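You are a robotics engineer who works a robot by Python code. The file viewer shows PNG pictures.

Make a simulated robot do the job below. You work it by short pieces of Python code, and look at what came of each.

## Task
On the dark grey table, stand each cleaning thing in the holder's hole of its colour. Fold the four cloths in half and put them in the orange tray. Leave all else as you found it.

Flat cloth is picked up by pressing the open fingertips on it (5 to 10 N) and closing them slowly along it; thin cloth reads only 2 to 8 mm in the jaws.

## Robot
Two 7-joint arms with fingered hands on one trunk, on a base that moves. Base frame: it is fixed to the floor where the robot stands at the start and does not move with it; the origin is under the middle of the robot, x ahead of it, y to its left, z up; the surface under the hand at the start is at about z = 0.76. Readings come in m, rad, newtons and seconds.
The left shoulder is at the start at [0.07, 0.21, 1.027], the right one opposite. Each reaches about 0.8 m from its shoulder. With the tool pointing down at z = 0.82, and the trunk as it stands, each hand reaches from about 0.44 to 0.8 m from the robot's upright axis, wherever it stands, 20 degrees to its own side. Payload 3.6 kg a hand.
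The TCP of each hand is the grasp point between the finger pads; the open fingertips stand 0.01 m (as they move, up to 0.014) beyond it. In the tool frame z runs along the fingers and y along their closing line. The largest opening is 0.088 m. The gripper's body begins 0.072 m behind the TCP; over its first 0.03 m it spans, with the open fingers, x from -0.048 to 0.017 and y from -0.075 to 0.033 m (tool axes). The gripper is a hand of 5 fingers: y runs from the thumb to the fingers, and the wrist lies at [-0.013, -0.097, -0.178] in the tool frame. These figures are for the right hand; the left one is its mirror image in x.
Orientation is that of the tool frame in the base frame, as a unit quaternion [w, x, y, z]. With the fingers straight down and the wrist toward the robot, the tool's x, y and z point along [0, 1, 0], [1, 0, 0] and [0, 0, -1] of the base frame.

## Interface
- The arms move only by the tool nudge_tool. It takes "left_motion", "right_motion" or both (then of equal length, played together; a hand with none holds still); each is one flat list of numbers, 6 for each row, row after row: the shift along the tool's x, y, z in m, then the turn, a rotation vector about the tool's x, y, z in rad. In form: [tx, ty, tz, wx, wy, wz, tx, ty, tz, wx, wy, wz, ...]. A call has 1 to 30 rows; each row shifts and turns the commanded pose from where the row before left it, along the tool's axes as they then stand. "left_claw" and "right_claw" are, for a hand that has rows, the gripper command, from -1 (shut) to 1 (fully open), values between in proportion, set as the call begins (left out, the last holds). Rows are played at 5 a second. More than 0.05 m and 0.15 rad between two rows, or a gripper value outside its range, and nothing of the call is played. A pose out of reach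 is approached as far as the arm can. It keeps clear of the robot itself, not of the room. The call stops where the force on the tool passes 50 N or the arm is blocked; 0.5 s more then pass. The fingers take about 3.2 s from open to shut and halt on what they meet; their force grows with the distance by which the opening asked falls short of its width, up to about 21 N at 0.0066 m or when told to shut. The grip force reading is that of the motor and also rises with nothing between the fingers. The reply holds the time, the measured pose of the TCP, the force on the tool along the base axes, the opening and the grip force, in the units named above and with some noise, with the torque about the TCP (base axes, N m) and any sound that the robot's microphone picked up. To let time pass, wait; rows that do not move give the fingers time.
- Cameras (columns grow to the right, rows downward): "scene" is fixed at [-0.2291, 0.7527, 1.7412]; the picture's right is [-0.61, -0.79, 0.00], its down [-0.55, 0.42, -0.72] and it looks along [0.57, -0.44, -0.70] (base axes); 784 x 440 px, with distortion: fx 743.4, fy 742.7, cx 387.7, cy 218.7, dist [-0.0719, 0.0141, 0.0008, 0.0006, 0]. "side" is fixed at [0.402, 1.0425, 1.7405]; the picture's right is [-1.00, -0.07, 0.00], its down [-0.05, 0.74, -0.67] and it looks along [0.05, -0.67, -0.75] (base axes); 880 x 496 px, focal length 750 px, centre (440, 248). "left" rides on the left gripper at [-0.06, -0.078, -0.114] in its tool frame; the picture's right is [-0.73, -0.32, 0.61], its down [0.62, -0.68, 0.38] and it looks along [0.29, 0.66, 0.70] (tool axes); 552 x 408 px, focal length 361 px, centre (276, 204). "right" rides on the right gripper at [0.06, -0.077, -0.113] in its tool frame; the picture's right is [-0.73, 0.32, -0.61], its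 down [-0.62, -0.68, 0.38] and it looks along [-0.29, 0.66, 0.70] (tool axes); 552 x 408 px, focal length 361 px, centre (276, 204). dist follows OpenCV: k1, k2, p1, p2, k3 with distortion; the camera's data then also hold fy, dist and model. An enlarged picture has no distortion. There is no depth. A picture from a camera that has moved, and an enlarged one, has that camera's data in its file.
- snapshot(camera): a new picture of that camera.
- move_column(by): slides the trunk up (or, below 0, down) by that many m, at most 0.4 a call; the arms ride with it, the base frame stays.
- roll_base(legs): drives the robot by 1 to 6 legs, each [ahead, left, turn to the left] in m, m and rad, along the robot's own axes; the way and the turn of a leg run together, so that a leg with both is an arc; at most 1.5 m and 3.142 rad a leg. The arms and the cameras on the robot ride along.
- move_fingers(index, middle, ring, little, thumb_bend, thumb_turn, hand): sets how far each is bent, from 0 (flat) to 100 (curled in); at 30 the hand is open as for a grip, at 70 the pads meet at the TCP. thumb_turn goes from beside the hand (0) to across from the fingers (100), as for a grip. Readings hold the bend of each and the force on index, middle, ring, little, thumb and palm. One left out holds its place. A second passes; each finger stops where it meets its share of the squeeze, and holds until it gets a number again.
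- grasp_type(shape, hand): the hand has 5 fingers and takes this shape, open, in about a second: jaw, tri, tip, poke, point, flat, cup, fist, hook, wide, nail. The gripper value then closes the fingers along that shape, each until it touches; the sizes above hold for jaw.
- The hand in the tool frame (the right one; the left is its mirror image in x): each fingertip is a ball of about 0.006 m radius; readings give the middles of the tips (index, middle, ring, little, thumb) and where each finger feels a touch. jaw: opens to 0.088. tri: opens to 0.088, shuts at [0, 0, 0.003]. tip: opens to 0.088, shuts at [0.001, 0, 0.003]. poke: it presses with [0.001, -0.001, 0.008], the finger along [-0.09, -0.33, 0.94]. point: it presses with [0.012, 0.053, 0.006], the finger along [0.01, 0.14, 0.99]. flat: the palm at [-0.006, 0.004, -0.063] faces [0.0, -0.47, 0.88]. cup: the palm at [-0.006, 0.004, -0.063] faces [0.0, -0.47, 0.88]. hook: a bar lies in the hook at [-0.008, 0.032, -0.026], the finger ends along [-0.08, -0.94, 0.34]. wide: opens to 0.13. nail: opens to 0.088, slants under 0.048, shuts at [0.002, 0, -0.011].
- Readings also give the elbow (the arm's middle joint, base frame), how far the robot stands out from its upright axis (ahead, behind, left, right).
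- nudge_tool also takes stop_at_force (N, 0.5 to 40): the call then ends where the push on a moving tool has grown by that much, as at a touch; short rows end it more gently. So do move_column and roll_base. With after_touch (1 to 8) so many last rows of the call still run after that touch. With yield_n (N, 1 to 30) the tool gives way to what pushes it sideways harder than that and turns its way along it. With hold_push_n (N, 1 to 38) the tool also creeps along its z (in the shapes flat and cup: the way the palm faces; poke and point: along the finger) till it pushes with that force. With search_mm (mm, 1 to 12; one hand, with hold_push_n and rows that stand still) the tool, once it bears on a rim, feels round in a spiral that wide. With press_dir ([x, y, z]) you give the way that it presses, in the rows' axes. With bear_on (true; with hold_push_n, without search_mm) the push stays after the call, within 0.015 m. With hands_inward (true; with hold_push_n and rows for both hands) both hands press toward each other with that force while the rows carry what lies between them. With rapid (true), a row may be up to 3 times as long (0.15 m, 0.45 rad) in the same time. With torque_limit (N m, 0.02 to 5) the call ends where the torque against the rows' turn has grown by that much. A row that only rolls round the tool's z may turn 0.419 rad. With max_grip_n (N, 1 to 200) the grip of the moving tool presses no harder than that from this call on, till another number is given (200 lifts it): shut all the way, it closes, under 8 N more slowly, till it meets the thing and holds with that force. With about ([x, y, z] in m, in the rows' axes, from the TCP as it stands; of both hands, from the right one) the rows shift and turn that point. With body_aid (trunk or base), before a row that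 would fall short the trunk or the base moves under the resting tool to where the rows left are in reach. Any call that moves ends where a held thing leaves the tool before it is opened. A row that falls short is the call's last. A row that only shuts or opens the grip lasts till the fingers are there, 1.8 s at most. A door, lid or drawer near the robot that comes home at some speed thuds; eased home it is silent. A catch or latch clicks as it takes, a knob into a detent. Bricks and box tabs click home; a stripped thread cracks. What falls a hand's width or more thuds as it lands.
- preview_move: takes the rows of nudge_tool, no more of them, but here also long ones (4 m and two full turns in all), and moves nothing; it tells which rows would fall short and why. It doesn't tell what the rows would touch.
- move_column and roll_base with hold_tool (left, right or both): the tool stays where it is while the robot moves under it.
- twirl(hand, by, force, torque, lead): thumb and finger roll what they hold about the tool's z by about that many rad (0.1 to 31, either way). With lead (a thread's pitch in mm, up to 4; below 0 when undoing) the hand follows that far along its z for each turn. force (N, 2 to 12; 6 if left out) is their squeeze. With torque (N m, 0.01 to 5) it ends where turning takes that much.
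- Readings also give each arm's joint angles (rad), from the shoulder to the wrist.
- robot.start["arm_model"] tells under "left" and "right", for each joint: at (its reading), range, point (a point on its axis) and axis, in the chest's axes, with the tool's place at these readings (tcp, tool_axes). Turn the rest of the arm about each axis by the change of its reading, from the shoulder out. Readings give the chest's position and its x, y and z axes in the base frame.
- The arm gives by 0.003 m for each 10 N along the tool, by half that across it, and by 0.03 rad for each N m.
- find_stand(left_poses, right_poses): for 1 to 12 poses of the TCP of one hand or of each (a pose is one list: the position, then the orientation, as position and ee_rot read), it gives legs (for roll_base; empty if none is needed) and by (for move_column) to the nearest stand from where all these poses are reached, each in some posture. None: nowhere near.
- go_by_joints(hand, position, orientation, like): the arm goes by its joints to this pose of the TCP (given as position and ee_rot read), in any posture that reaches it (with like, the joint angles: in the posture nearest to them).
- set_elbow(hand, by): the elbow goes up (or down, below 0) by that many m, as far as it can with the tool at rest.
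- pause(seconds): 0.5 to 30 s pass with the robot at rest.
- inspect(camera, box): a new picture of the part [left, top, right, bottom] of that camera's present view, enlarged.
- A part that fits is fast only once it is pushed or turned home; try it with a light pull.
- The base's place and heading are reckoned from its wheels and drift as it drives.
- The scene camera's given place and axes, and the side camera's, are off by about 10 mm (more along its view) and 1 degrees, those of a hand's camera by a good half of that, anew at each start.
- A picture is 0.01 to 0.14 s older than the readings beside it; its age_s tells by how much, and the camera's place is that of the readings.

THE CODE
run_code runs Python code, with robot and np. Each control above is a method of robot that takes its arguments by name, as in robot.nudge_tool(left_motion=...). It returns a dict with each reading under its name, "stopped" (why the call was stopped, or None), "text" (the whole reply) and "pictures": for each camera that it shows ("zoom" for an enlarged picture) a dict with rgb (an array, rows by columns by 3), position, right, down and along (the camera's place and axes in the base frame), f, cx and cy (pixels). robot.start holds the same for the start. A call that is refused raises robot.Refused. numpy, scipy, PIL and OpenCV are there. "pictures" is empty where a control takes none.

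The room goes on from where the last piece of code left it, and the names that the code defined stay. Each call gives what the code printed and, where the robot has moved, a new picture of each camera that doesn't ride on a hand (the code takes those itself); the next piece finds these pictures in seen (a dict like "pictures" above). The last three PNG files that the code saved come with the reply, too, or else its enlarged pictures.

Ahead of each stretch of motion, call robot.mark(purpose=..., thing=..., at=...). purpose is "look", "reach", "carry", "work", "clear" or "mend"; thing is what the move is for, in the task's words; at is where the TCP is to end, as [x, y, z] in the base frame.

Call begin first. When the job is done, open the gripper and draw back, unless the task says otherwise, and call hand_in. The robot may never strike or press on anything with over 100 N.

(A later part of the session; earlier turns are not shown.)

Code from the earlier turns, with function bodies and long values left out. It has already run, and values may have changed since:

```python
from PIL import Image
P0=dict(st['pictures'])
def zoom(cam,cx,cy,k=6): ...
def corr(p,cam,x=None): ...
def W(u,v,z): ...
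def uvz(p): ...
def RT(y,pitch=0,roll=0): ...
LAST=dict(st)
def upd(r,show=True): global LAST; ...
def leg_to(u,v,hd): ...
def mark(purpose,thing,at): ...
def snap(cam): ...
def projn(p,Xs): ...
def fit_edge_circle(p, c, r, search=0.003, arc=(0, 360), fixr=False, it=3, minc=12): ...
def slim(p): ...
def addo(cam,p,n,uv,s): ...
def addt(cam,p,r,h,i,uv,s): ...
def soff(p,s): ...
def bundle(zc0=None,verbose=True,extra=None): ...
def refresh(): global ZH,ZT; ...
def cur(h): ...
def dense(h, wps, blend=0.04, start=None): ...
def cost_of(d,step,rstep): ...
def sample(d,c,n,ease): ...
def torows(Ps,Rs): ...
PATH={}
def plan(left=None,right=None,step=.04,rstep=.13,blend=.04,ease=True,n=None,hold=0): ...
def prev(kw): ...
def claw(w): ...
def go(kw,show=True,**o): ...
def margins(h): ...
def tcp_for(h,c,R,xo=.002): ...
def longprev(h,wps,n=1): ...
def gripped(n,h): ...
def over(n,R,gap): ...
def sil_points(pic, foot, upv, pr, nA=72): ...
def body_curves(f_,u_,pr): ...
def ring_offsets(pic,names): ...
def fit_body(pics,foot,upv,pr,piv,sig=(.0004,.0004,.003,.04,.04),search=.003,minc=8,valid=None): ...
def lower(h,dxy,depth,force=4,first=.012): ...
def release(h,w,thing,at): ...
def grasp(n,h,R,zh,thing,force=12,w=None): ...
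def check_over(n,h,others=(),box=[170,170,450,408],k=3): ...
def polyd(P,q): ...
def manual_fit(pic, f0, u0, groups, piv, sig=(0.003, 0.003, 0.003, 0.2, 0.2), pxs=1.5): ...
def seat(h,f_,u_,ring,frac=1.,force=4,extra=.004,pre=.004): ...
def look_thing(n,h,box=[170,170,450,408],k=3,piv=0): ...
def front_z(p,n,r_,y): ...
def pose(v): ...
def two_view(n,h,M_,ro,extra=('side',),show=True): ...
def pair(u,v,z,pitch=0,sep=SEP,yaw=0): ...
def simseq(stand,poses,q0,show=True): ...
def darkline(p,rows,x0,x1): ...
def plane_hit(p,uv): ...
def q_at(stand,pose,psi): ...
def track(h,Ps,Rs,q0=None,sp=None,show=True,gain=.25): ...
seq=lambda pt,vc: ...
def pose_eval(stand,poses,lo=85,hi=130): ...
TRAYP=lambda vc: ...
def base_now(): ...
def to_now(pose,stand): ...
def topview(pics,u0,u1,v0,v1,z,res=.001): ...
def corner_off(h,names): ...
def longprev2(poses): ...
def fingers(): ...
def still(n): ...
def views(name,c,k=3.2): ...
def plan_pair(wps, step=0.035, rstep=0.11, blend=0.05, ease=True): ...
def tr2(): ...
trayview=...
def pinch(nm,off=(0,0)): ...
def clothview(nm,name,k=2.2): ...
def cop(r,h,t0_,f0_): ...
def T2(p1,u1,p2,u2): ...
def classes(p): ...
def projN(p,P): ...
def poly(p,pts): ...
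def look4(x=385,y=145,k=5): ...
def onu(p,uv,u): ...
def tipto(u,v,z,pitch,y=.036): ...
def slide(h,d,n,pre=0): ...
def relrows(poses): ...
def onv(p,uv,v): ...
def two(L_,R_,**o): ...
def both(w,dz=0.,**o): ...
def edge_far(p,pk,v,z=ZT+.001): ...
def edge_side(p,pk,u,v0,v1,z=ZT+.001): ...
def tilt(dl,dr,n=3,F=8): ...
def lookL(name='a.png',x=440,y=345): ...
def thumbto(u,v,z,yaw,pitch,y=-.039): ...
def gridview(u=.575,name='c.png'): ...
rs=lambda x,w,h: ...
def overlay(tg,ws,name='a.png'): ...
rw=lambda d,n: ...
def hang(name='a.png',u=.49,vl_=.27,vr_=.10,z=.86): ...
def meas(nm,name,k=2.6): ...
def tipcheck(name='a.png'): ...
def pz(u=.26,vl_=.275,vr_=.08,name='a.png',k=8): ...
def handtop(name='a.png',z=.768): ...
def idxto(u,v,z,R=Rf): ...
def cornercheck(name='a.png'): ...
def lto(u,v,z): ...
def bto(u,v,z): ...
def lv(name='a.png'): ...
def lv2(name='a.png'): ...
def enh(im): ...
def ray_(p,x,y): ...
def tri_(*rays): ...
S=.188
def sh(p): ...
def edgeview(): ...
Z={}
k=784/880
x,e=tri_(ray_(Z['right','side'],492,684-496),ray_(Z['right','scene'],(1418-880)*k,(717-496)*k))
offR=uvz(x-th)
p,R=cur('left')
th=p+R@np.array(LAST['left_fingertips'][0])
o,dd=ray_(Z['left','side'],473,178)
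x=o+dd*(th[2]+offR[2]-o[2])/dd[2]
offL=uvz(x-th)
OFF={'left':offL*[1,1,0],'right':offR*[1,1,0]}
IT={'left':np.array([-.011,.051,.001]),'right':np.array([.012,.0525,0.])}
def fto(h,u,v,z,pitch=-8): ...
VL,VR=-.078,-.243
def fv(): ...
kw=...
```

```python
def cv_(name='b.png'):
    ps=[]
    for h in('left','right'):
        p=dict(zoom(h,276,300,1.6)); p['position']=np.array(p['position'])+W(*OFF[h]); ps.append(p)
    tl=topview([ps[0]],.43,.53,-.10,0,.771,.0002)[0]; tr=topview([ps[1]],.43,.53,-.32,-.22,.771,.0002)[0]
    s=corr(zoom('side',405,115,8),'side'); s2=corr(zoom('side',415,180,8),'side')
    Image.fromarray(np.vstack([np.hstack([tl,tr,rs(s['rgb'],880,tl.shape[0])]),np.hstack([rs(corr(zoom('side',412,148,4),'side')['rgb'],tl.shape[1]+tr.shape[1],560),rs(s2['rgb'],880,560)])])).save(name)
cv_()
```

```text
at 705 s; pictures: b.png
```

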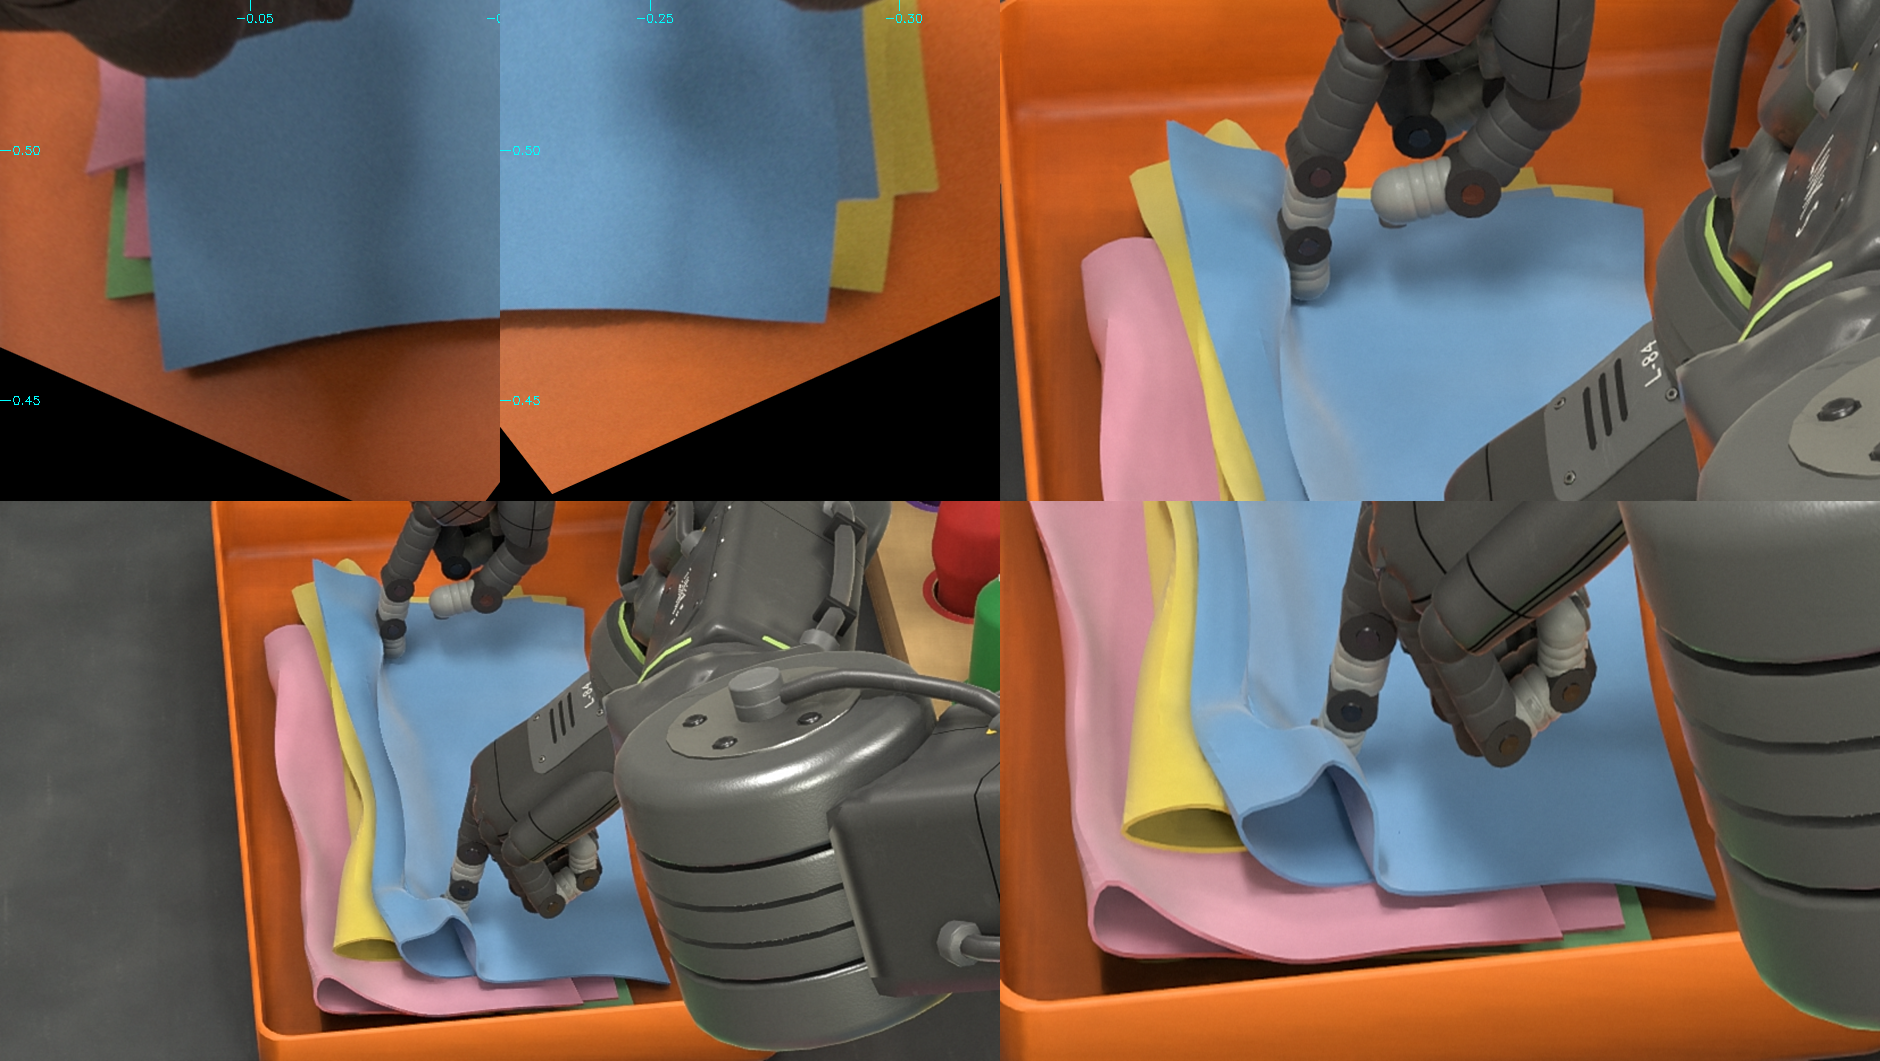

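```python
mark('mend','blue cloth',(fto('left',.554,VL,.787)[0]+fto('right',.565,VR,.787)[0])/2)
kw=plan(left=[fto('left',.554,VL,.7872)],right=[fto('right',.565,VR,.7865)],step=.005)
r=go(kw)
cv_()
```

```text
t 705.9 stopped: None
  > left joints allow a turn about the tool's z of: [1.222, -0.698]
  > right joints allow a turn about the tool's z of: [2.094, -0.175]
  left uvz [ 0.5115 -0.0503  0.7956] yaw -0.2 tilt 8.3 F [0.4, 0.0, -0.2] w 0.0 g 0.0 q [1.23, -0.02, -1.82, 1.36, 0.76, -1.38, 1.84] elb [0.45  0.242 1.08 ]
  right uvz [ 0.5254 -0.2392  0.7946] yaw 0.1 tilt 8.1 F [-0.1, -0.3, 0.7] w 0.0806 g 0.1 q [1.5, 0.9, -2.14, 1.59, -2.1, 0.54, -2.31] elb [ 0.23  -0.333  1.158]
at 706 s; pictures: scene, side, b.png
```

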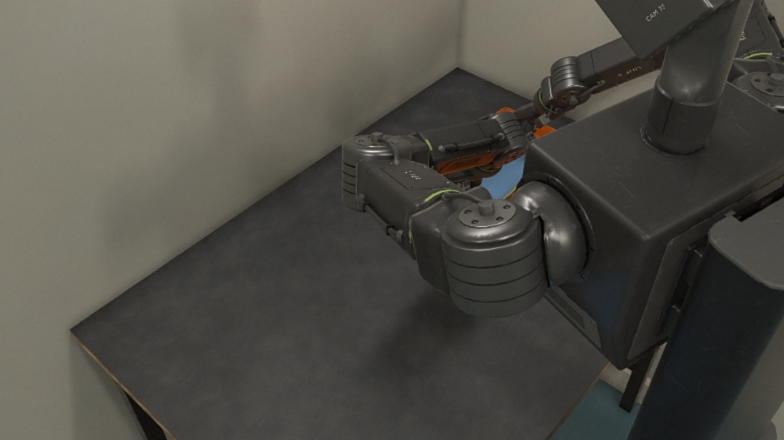

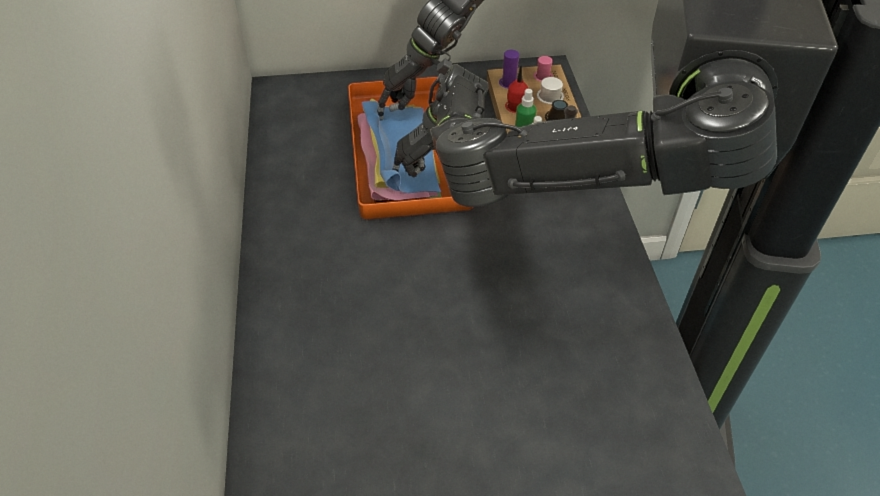

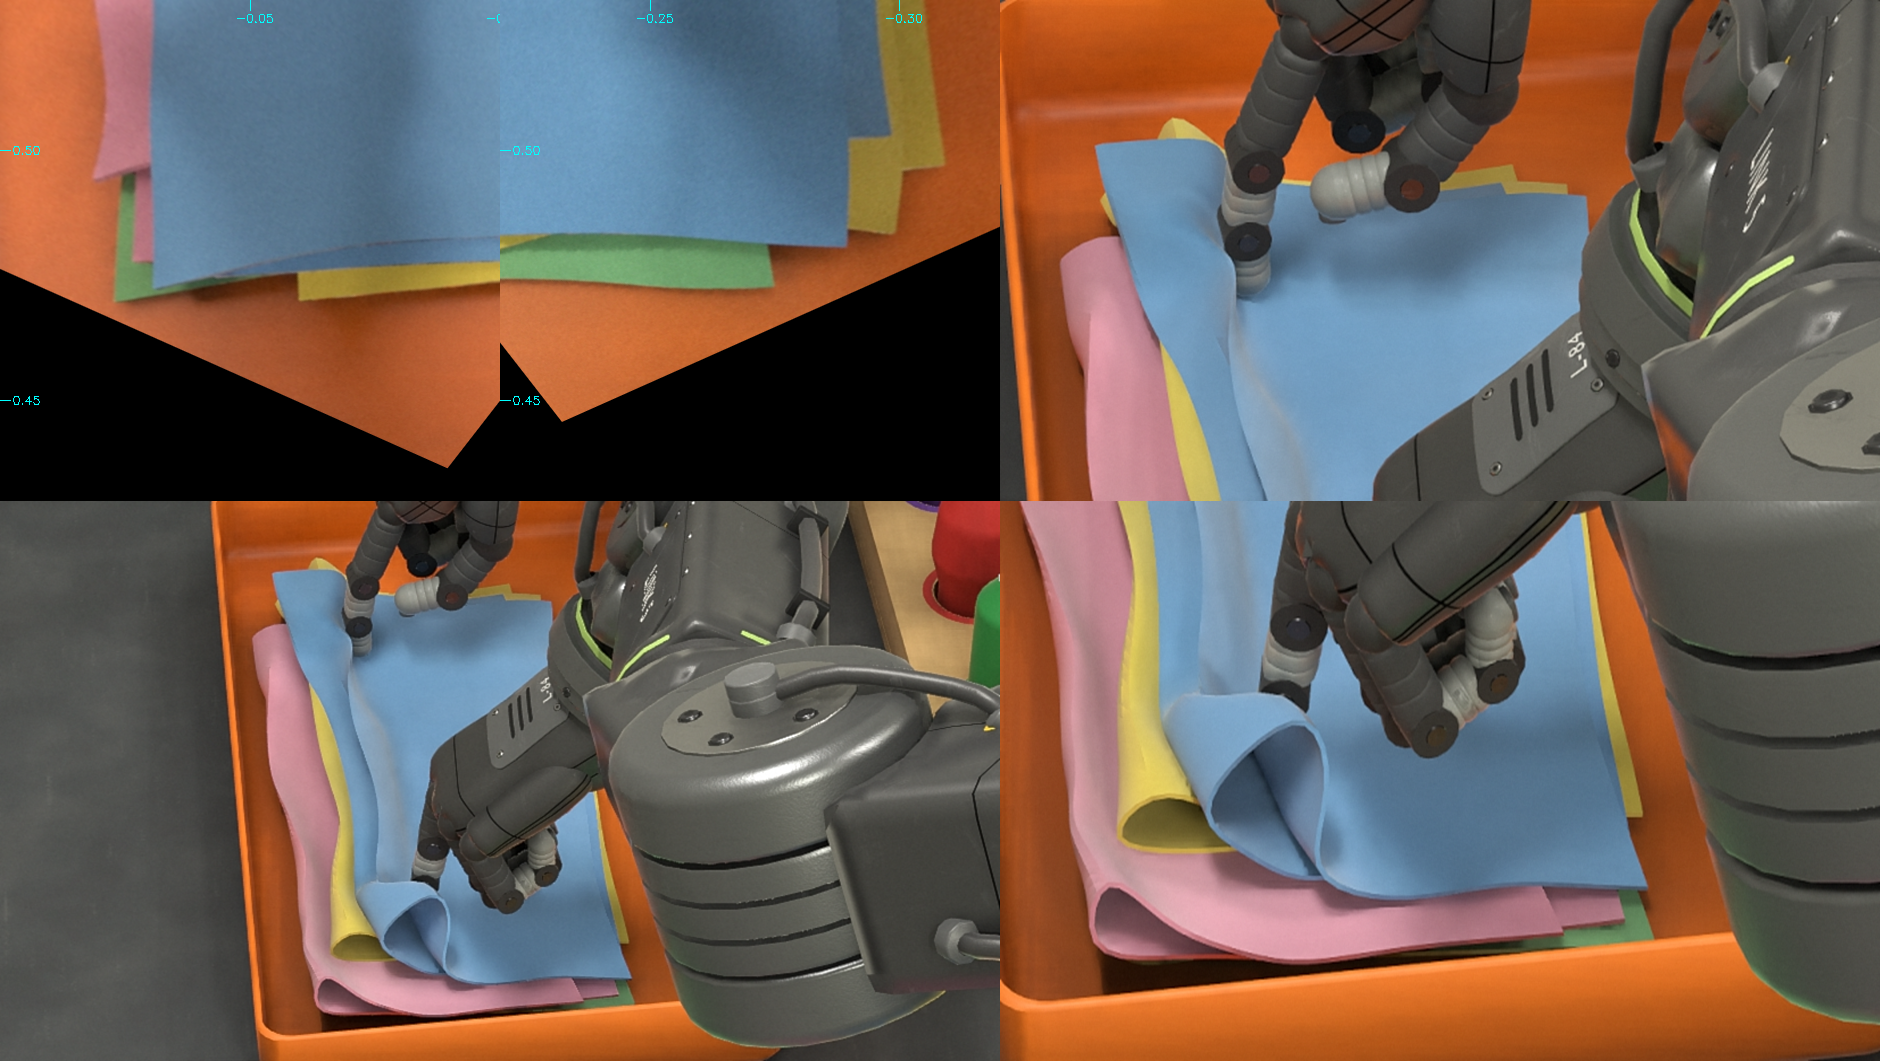

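```python
mark('clear','blue cloth',(fto('left',.555,VL,.84)[0]+fto('right',.567,VR,.84)[0])/2)
kw=plan(left=[fto('left',.556,VL,.80),fto('left',.555,VL,.84)],right=[fto('right',.567,VR,.80),fto('right',.567,VR,.84)],step=.014)
r=go(kw)
cv_()
```

```text
t 707.5 stopped: None
  > left joints allow a turn about the tool's z of: [1.222, -0.698]
  > right joints allow a turn about the tool's z of: [1.92, -0.175]
  left uvz [ 0.5123 -0.0499  0.8476] yaw -0.2 tilt 7.6 F [0.5, 0.2, 0.3] w 0.0 g 0.1 q [1.43, -0.02, -1.9, 1.48, 0.94, -1.38, 1.92] elb [0.467 0.239 1.138]
  right uvz [ 0.5274 -0.239   0.8465] yaw -0.4 tilt 8.1 F [0.6, -0.1, 0.6] w 0.0806 g 0.0 q [1.62, 0.96, -2.13, 1.68, -2.01, 0.64, -2.37] elb [ 0.218 -0.341  1.184]
at 708 s; pictures: scene, side, b.png
```

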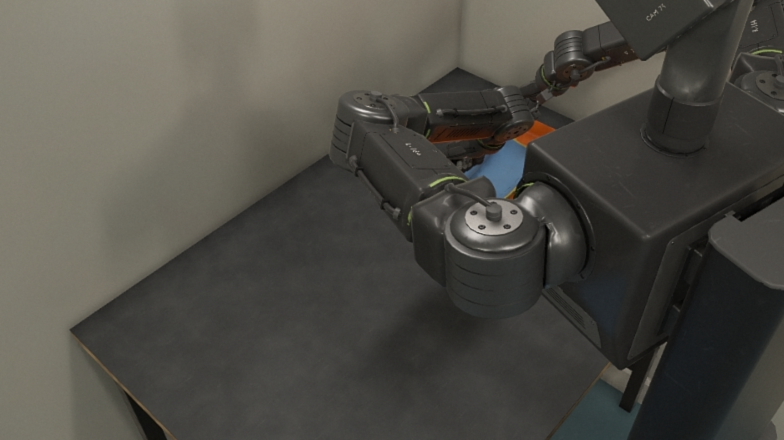

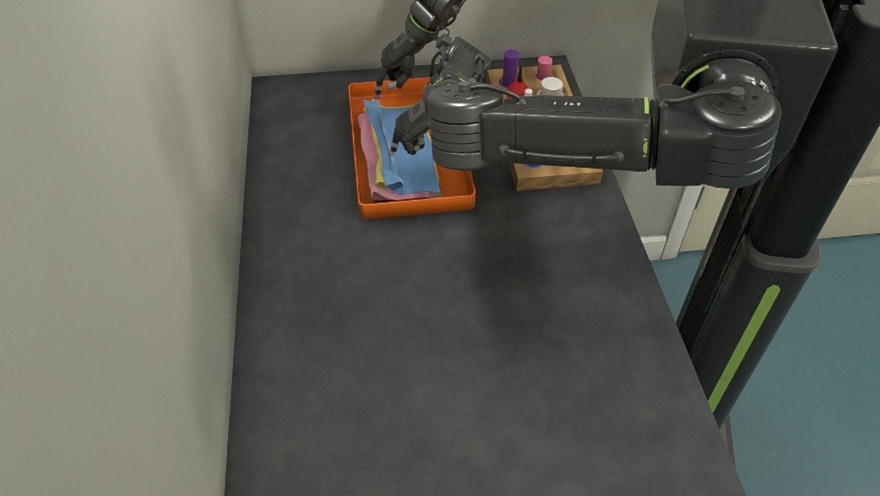

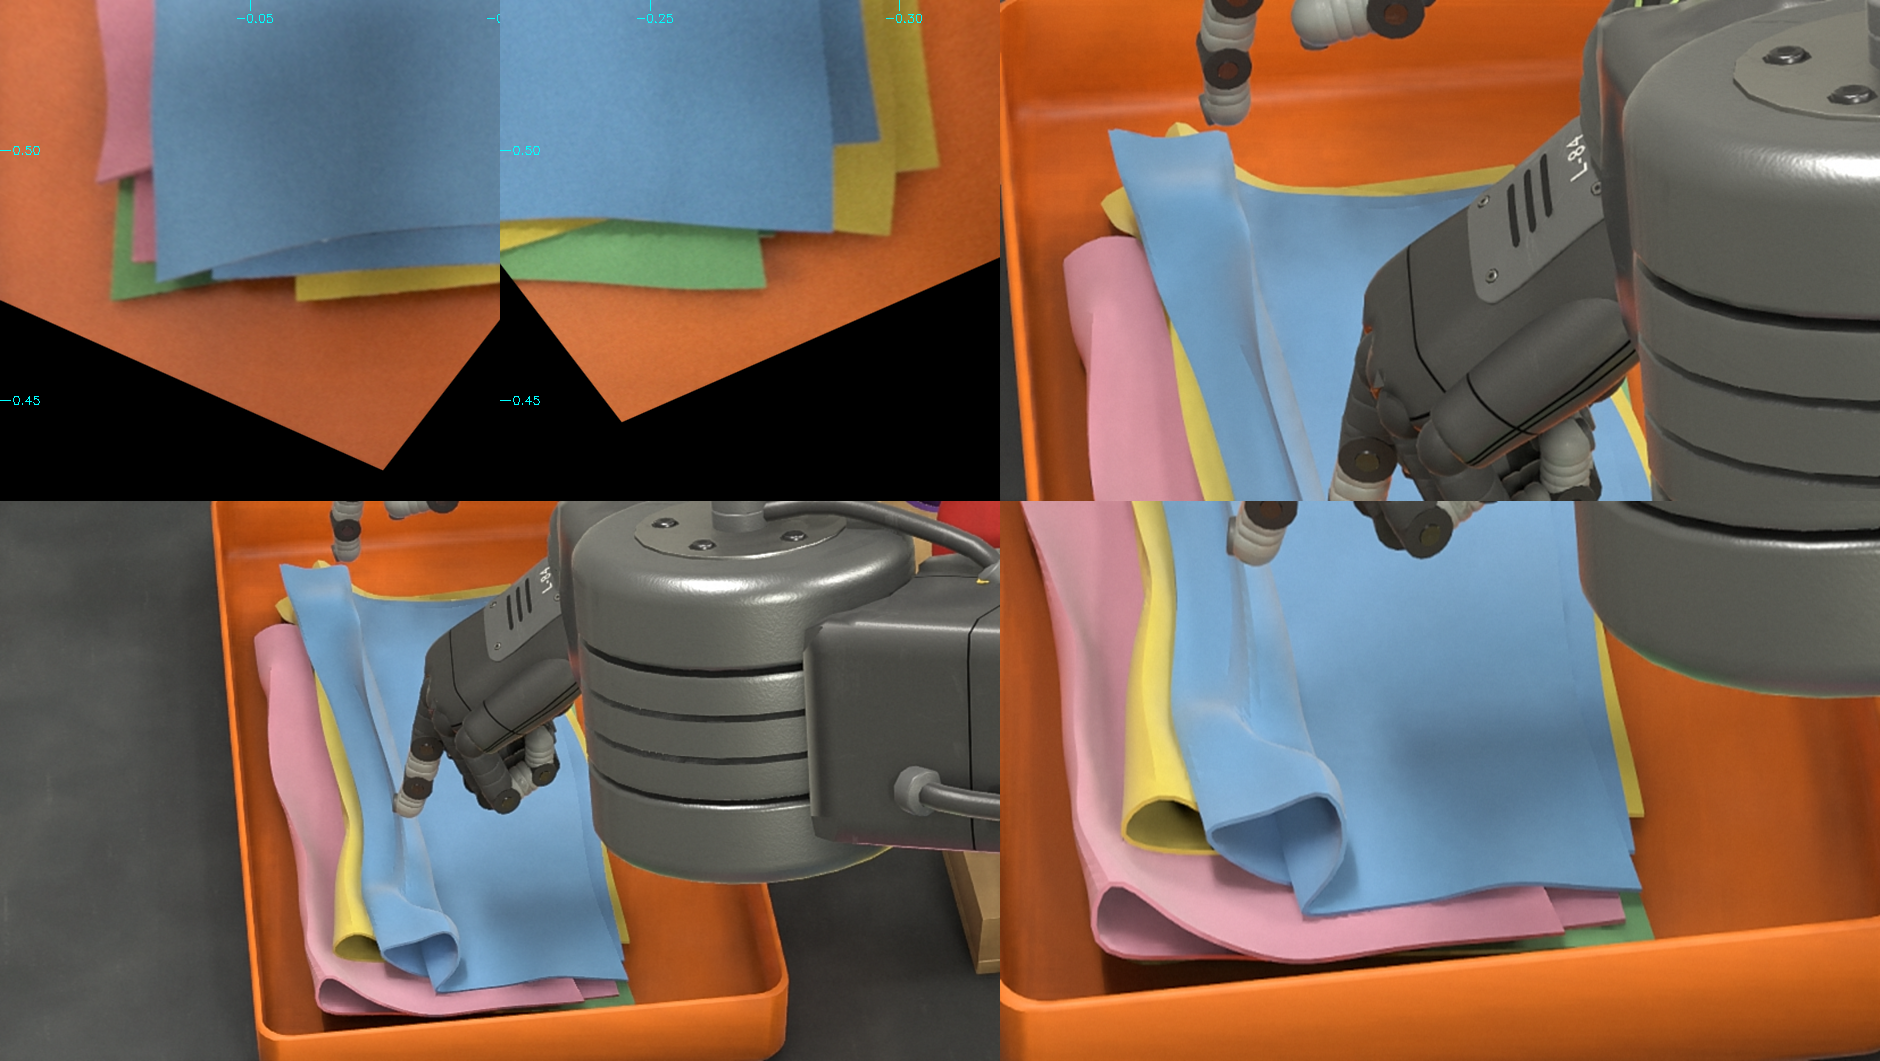

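```python
mark('mend','blue cloth',fto('left',.578,-.06,.802)[0])
kw=plan(left=[fto('left',.524,-.058,.832),fto('left',.519,-.056,.798),fto('left',.55,-.056,.798),fto('left',.578,-.06,.802)],step=.011,blend=.014)
if prev(kw): r=go(kw)
cv_()
```

```text
preview 13 rows: ['every row is in reach']
t 710.6 stopped: None
  > left joints allow a turn about the tool's z of: [1.047, -0.698]
  left uvz [ 0.5359 -0.0319  0.8104] yaw 0.4 tilt 8.2 F [0.3, -0.1, 0.0] w 0.0 g 0.0 q [1.44, -0.02, -2.03, 1.4, 0.97, -1.22, 1.92] elb [0.467 0.242 1.136]
at 711 s; pictures: scene, side, b.png
```

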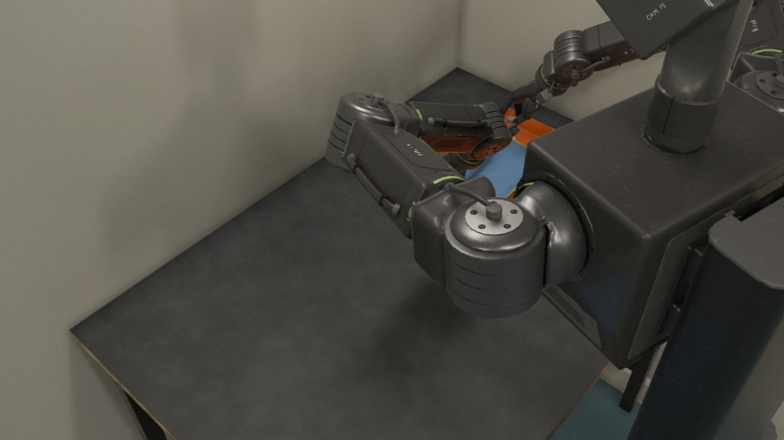

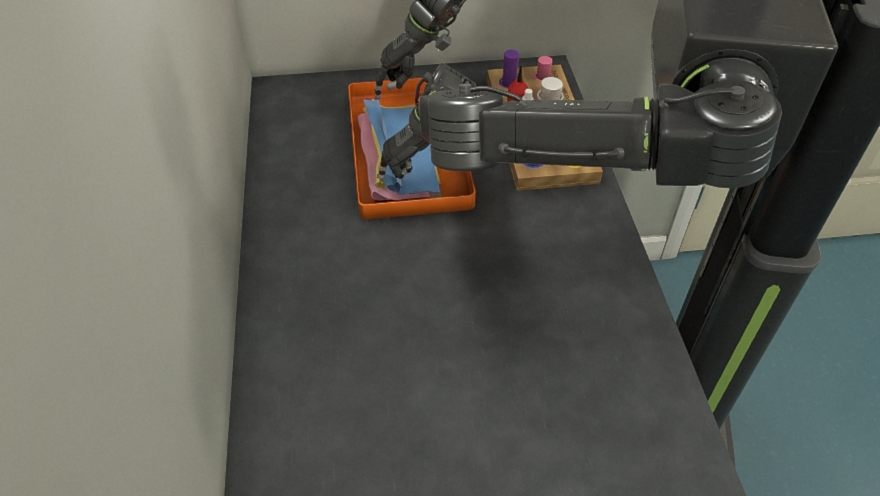

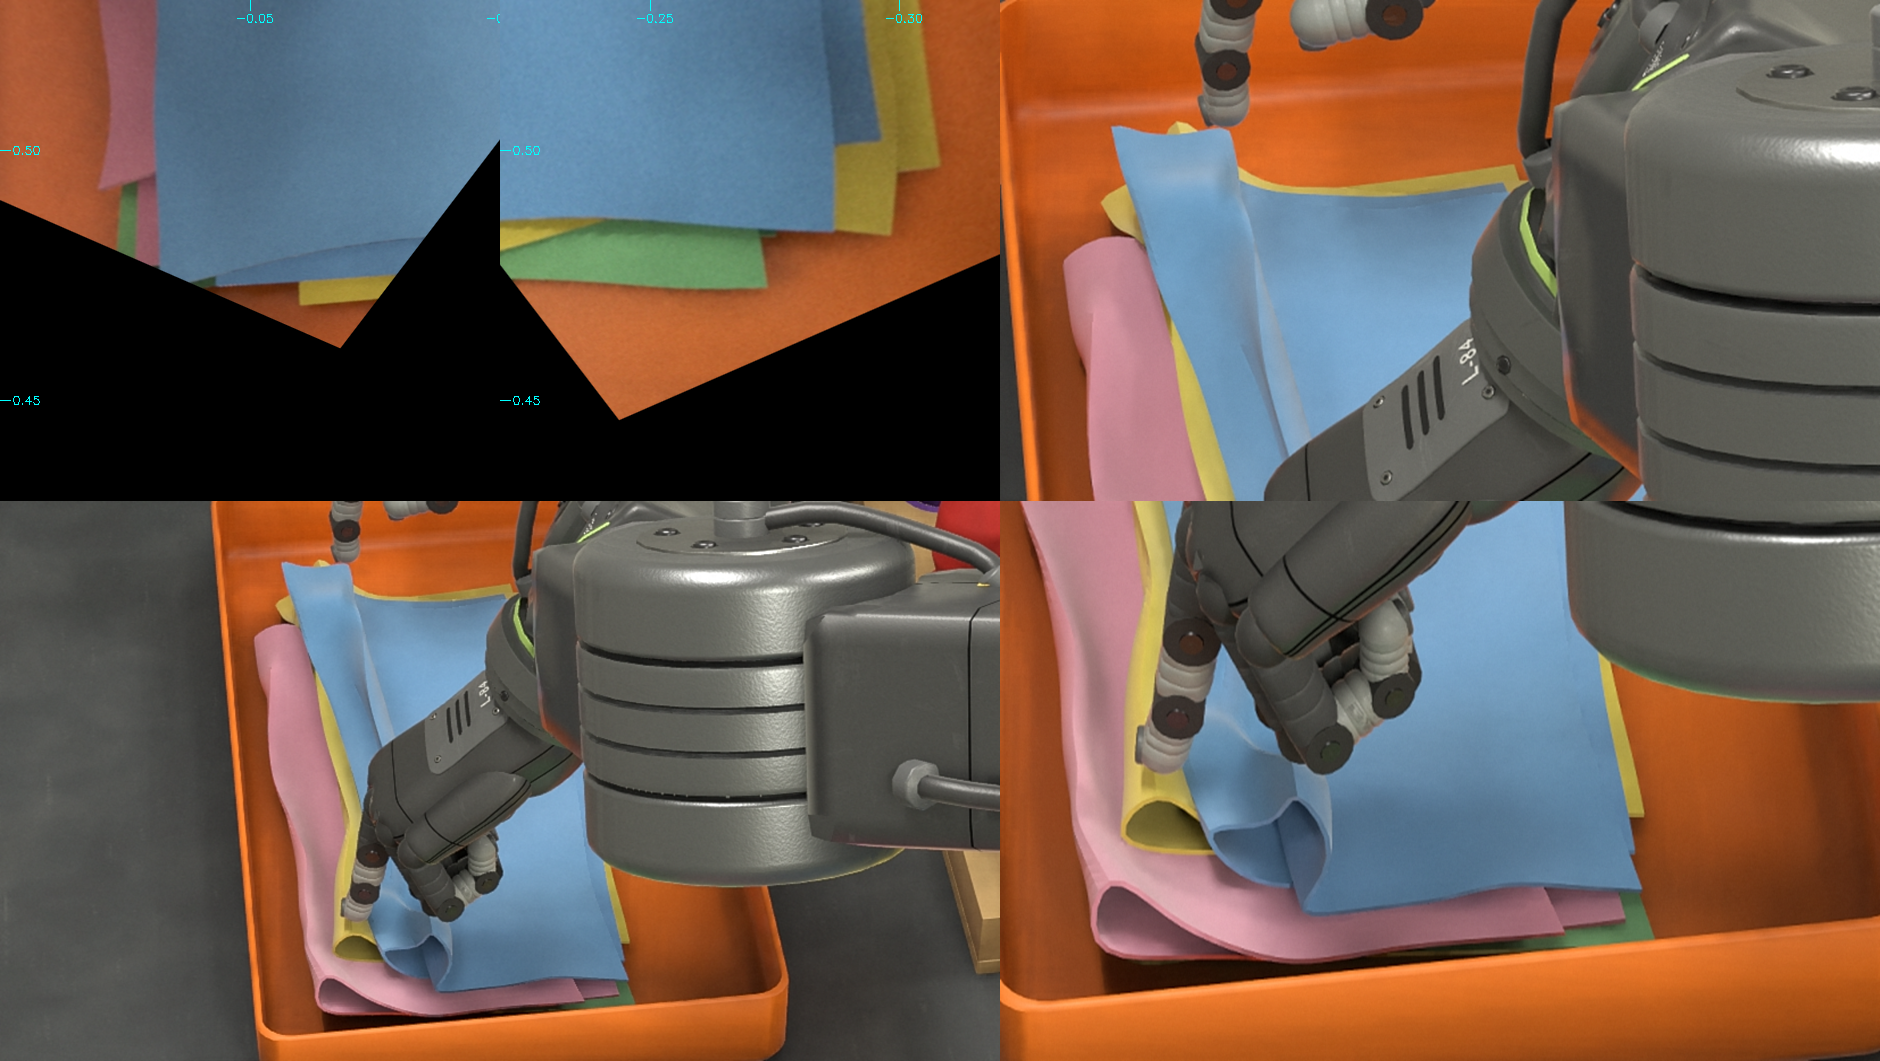

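```python
mark('clear','blue cloth',W(.535,-.11,.98))
P=pair(.535,-.11,.98,-9,sep=S); (ul,vl,zl),(ur,vr,zr)=[uvz(cur(h)[0]) for h in('left','right')]
kw=plan(left=[(W(ul,vl,.87),RT(0,-8)),P['left']],right=[(W(ur,vr,.89),RT(0,-8)),P['right']],step=.035)
if prev(kw):
    tr2(); r=go(kw)
    for h in('left','right'): upd(robot.grasp_type(shape='jaw',hand=h),False)
    mark('clear','blue cloth',W(.22,.16,.98))
    r=upd(robot.roll_base(legs=[leg_to(-.29,.35,-5)]))
trayview('tray.png')
Image.fromarray(np.hstack([rs(zoom('scene',625,230,3)['rgb'],880,496),rs(zoom('side',545,125,3)['rgb'],880,496)])).save('a.png')
```

```text
preview 7 rows: ['every row is in reach']
left q [ 1.87  0.09 -1.96  1.66  1.35 -1.3   1.85] err 0.0000 margin 0.09 elbow min [0.47 0.24 1.13] max [0.48 0.27 1.27]
right q [ 1.74  1.   -1.85  1.82 -1.82  1.02 -2.46] err 0.0000 margin 0.39 elbow min [ 0.2  -0.35  1.18] max [ 0.22 -0.34  1.21]
t 712.5 stopped: None
  > left joints allow a turn about the tool's z of: [2.443, -0.873]
  > right joints allow a turn about the tool's z of: [1.571, -0.175]
  left uvz [ 0.5341 -0.0163  0.9795] yaw -0.3 tilt 8.7 F [0.3, -0.2, -0.4] w 0.0 g 0.1 q [1.9, 0.08, -2.0, 1.67, 1.37, -1.26, 1.87] elb [0.467 0.272 1.278]
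  right uvz [ 0.5337 -0.2048  0.9806] yaw 0.1 tilt 9.0 F [0.6, 0.2, 1.4] w 0.0806 g 0.1 q [1.9, 0.98, -2.05, 1.83, -1.76, 0.92, -2.44] elb [ 0.207 -0.342  1.24 ]
t 717.9 stopped: None
  left uvz [0.1975 0.2526 0.9794] yaw 8.6 tilt 9.0 F [0.2, 0.3, 0.5] w 0.0866 g 0.0 q [1.9, 0.08, -1.99, 1.66, 1.37, -1.27, 1.87] elb [0.087 0.527 1.278]
  right uvz [0.2257 0.0663 0.9801] yaw 8.9 tilt 9.0 F [0.5, -0.2, 1.3] w 0.0829 g 0.0 q [1.9, 0.98, -2.05, 1.83, -1.76, 0.92, -2.44] elb [-0.077 -0.119  1.239]
at 718 s; pictures: scene, side, tray.png, a.png
```

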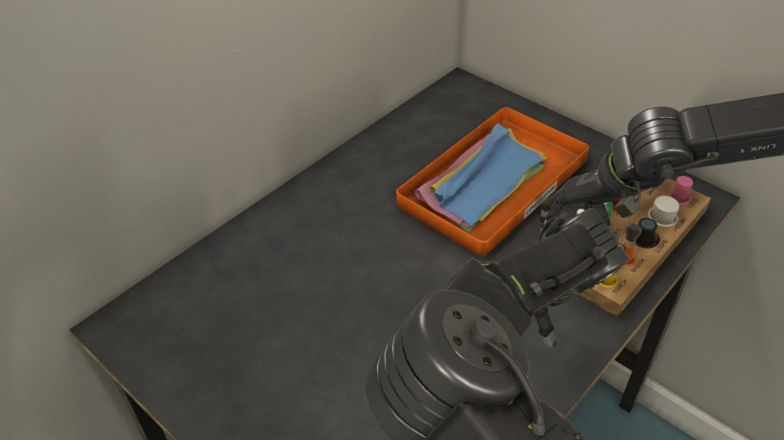

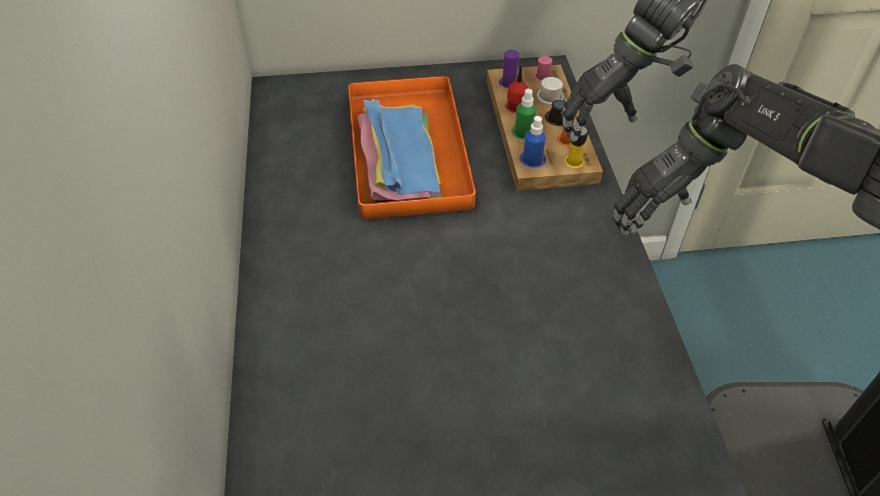

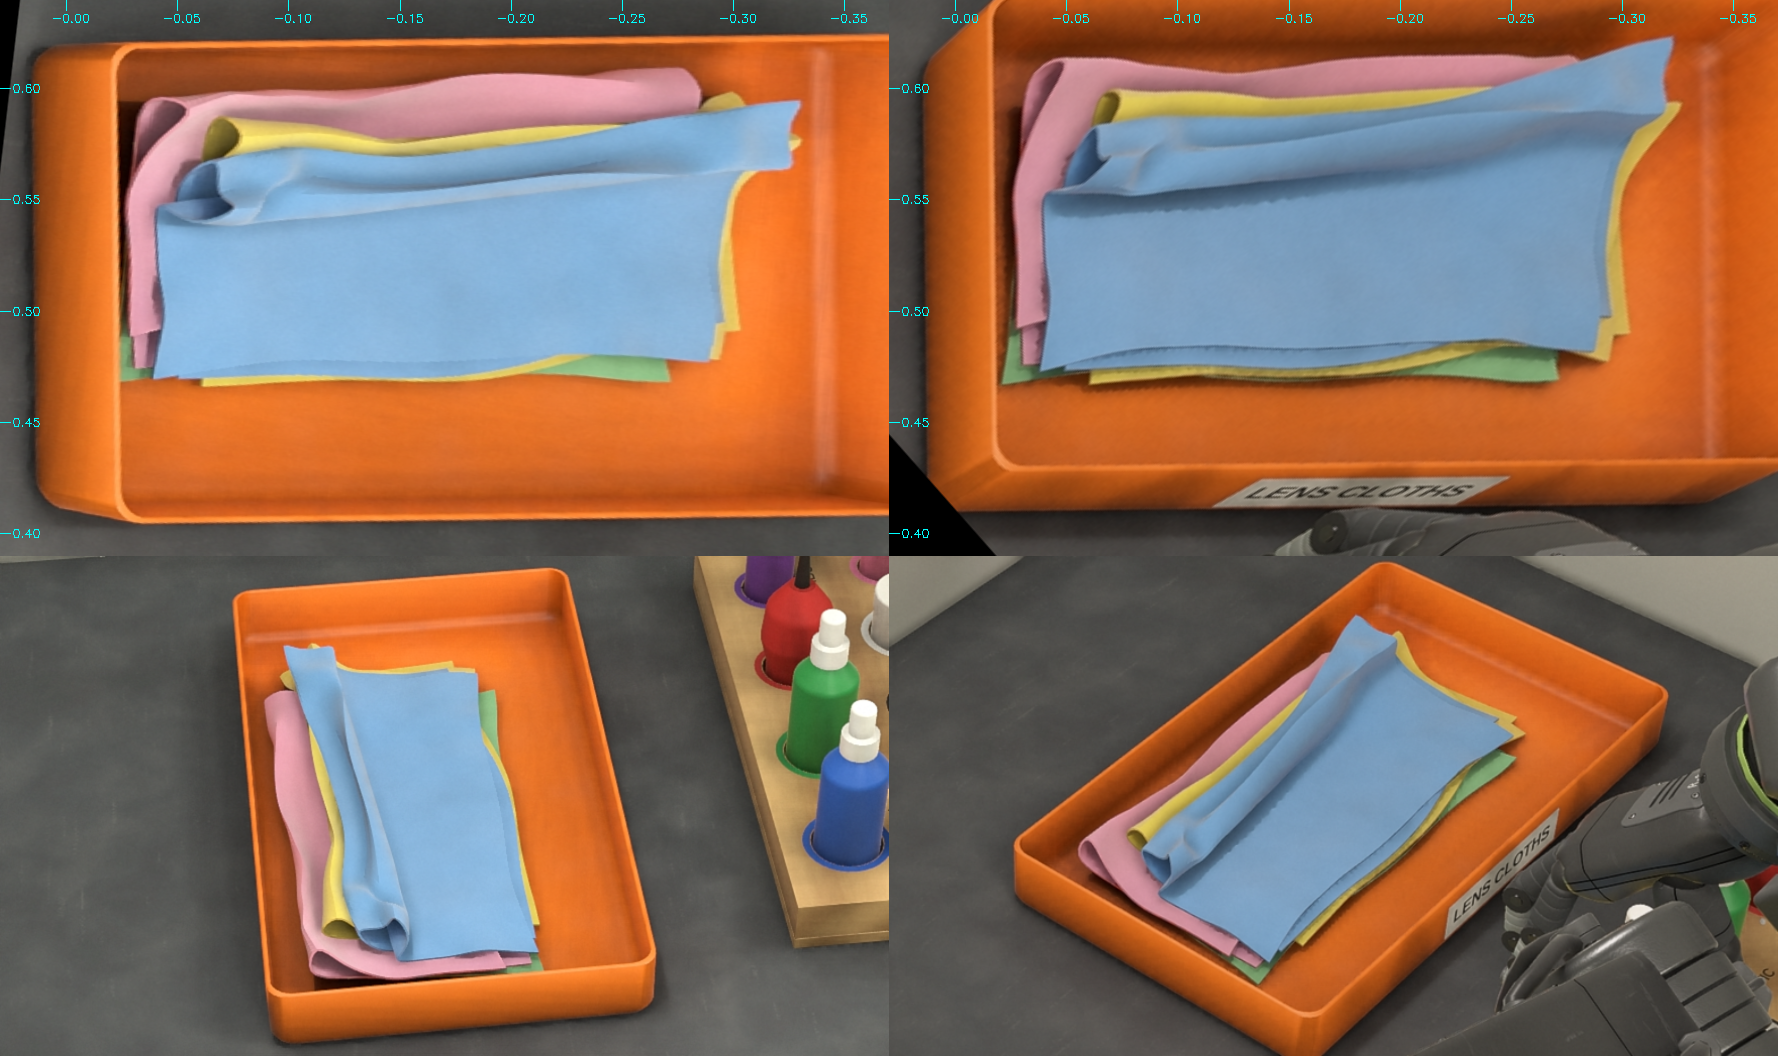

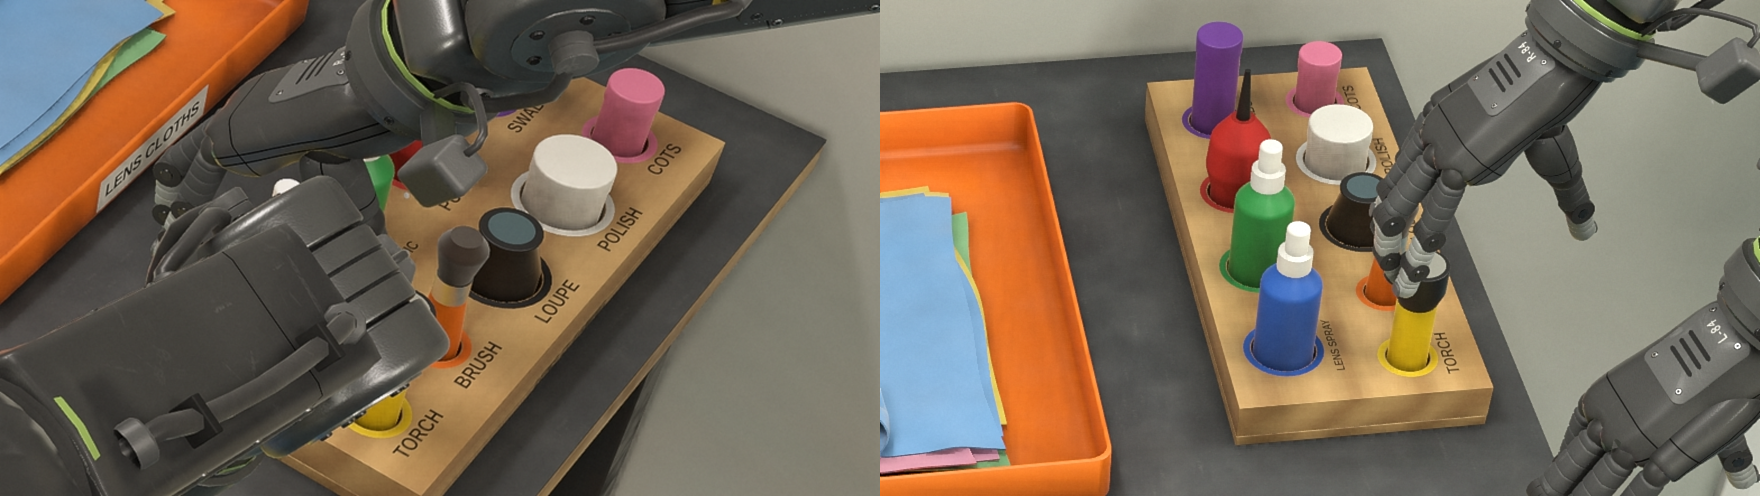

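```python
s0=P0['side']['rgb']; s1=snap('side')['rgb']; c0=P0['scene']['rgb']; c1=snap('scene')['rgb']
Image.fromarray(np.vstack([np.hstack([s0,s1]),np.hstack([rs(c0,880,494),rs(c1,880,494)])])).save('a.png')
bl=(s0[40:230,330:620].astype(float)/2+s1[40:230,330:620]/2).astype(np.uint8); Image.fromarray(bl).resize((1450,950),Image.BICUBIC).save('b.png')
```

```text
at 718 s; pictures: a.png, b.png
```

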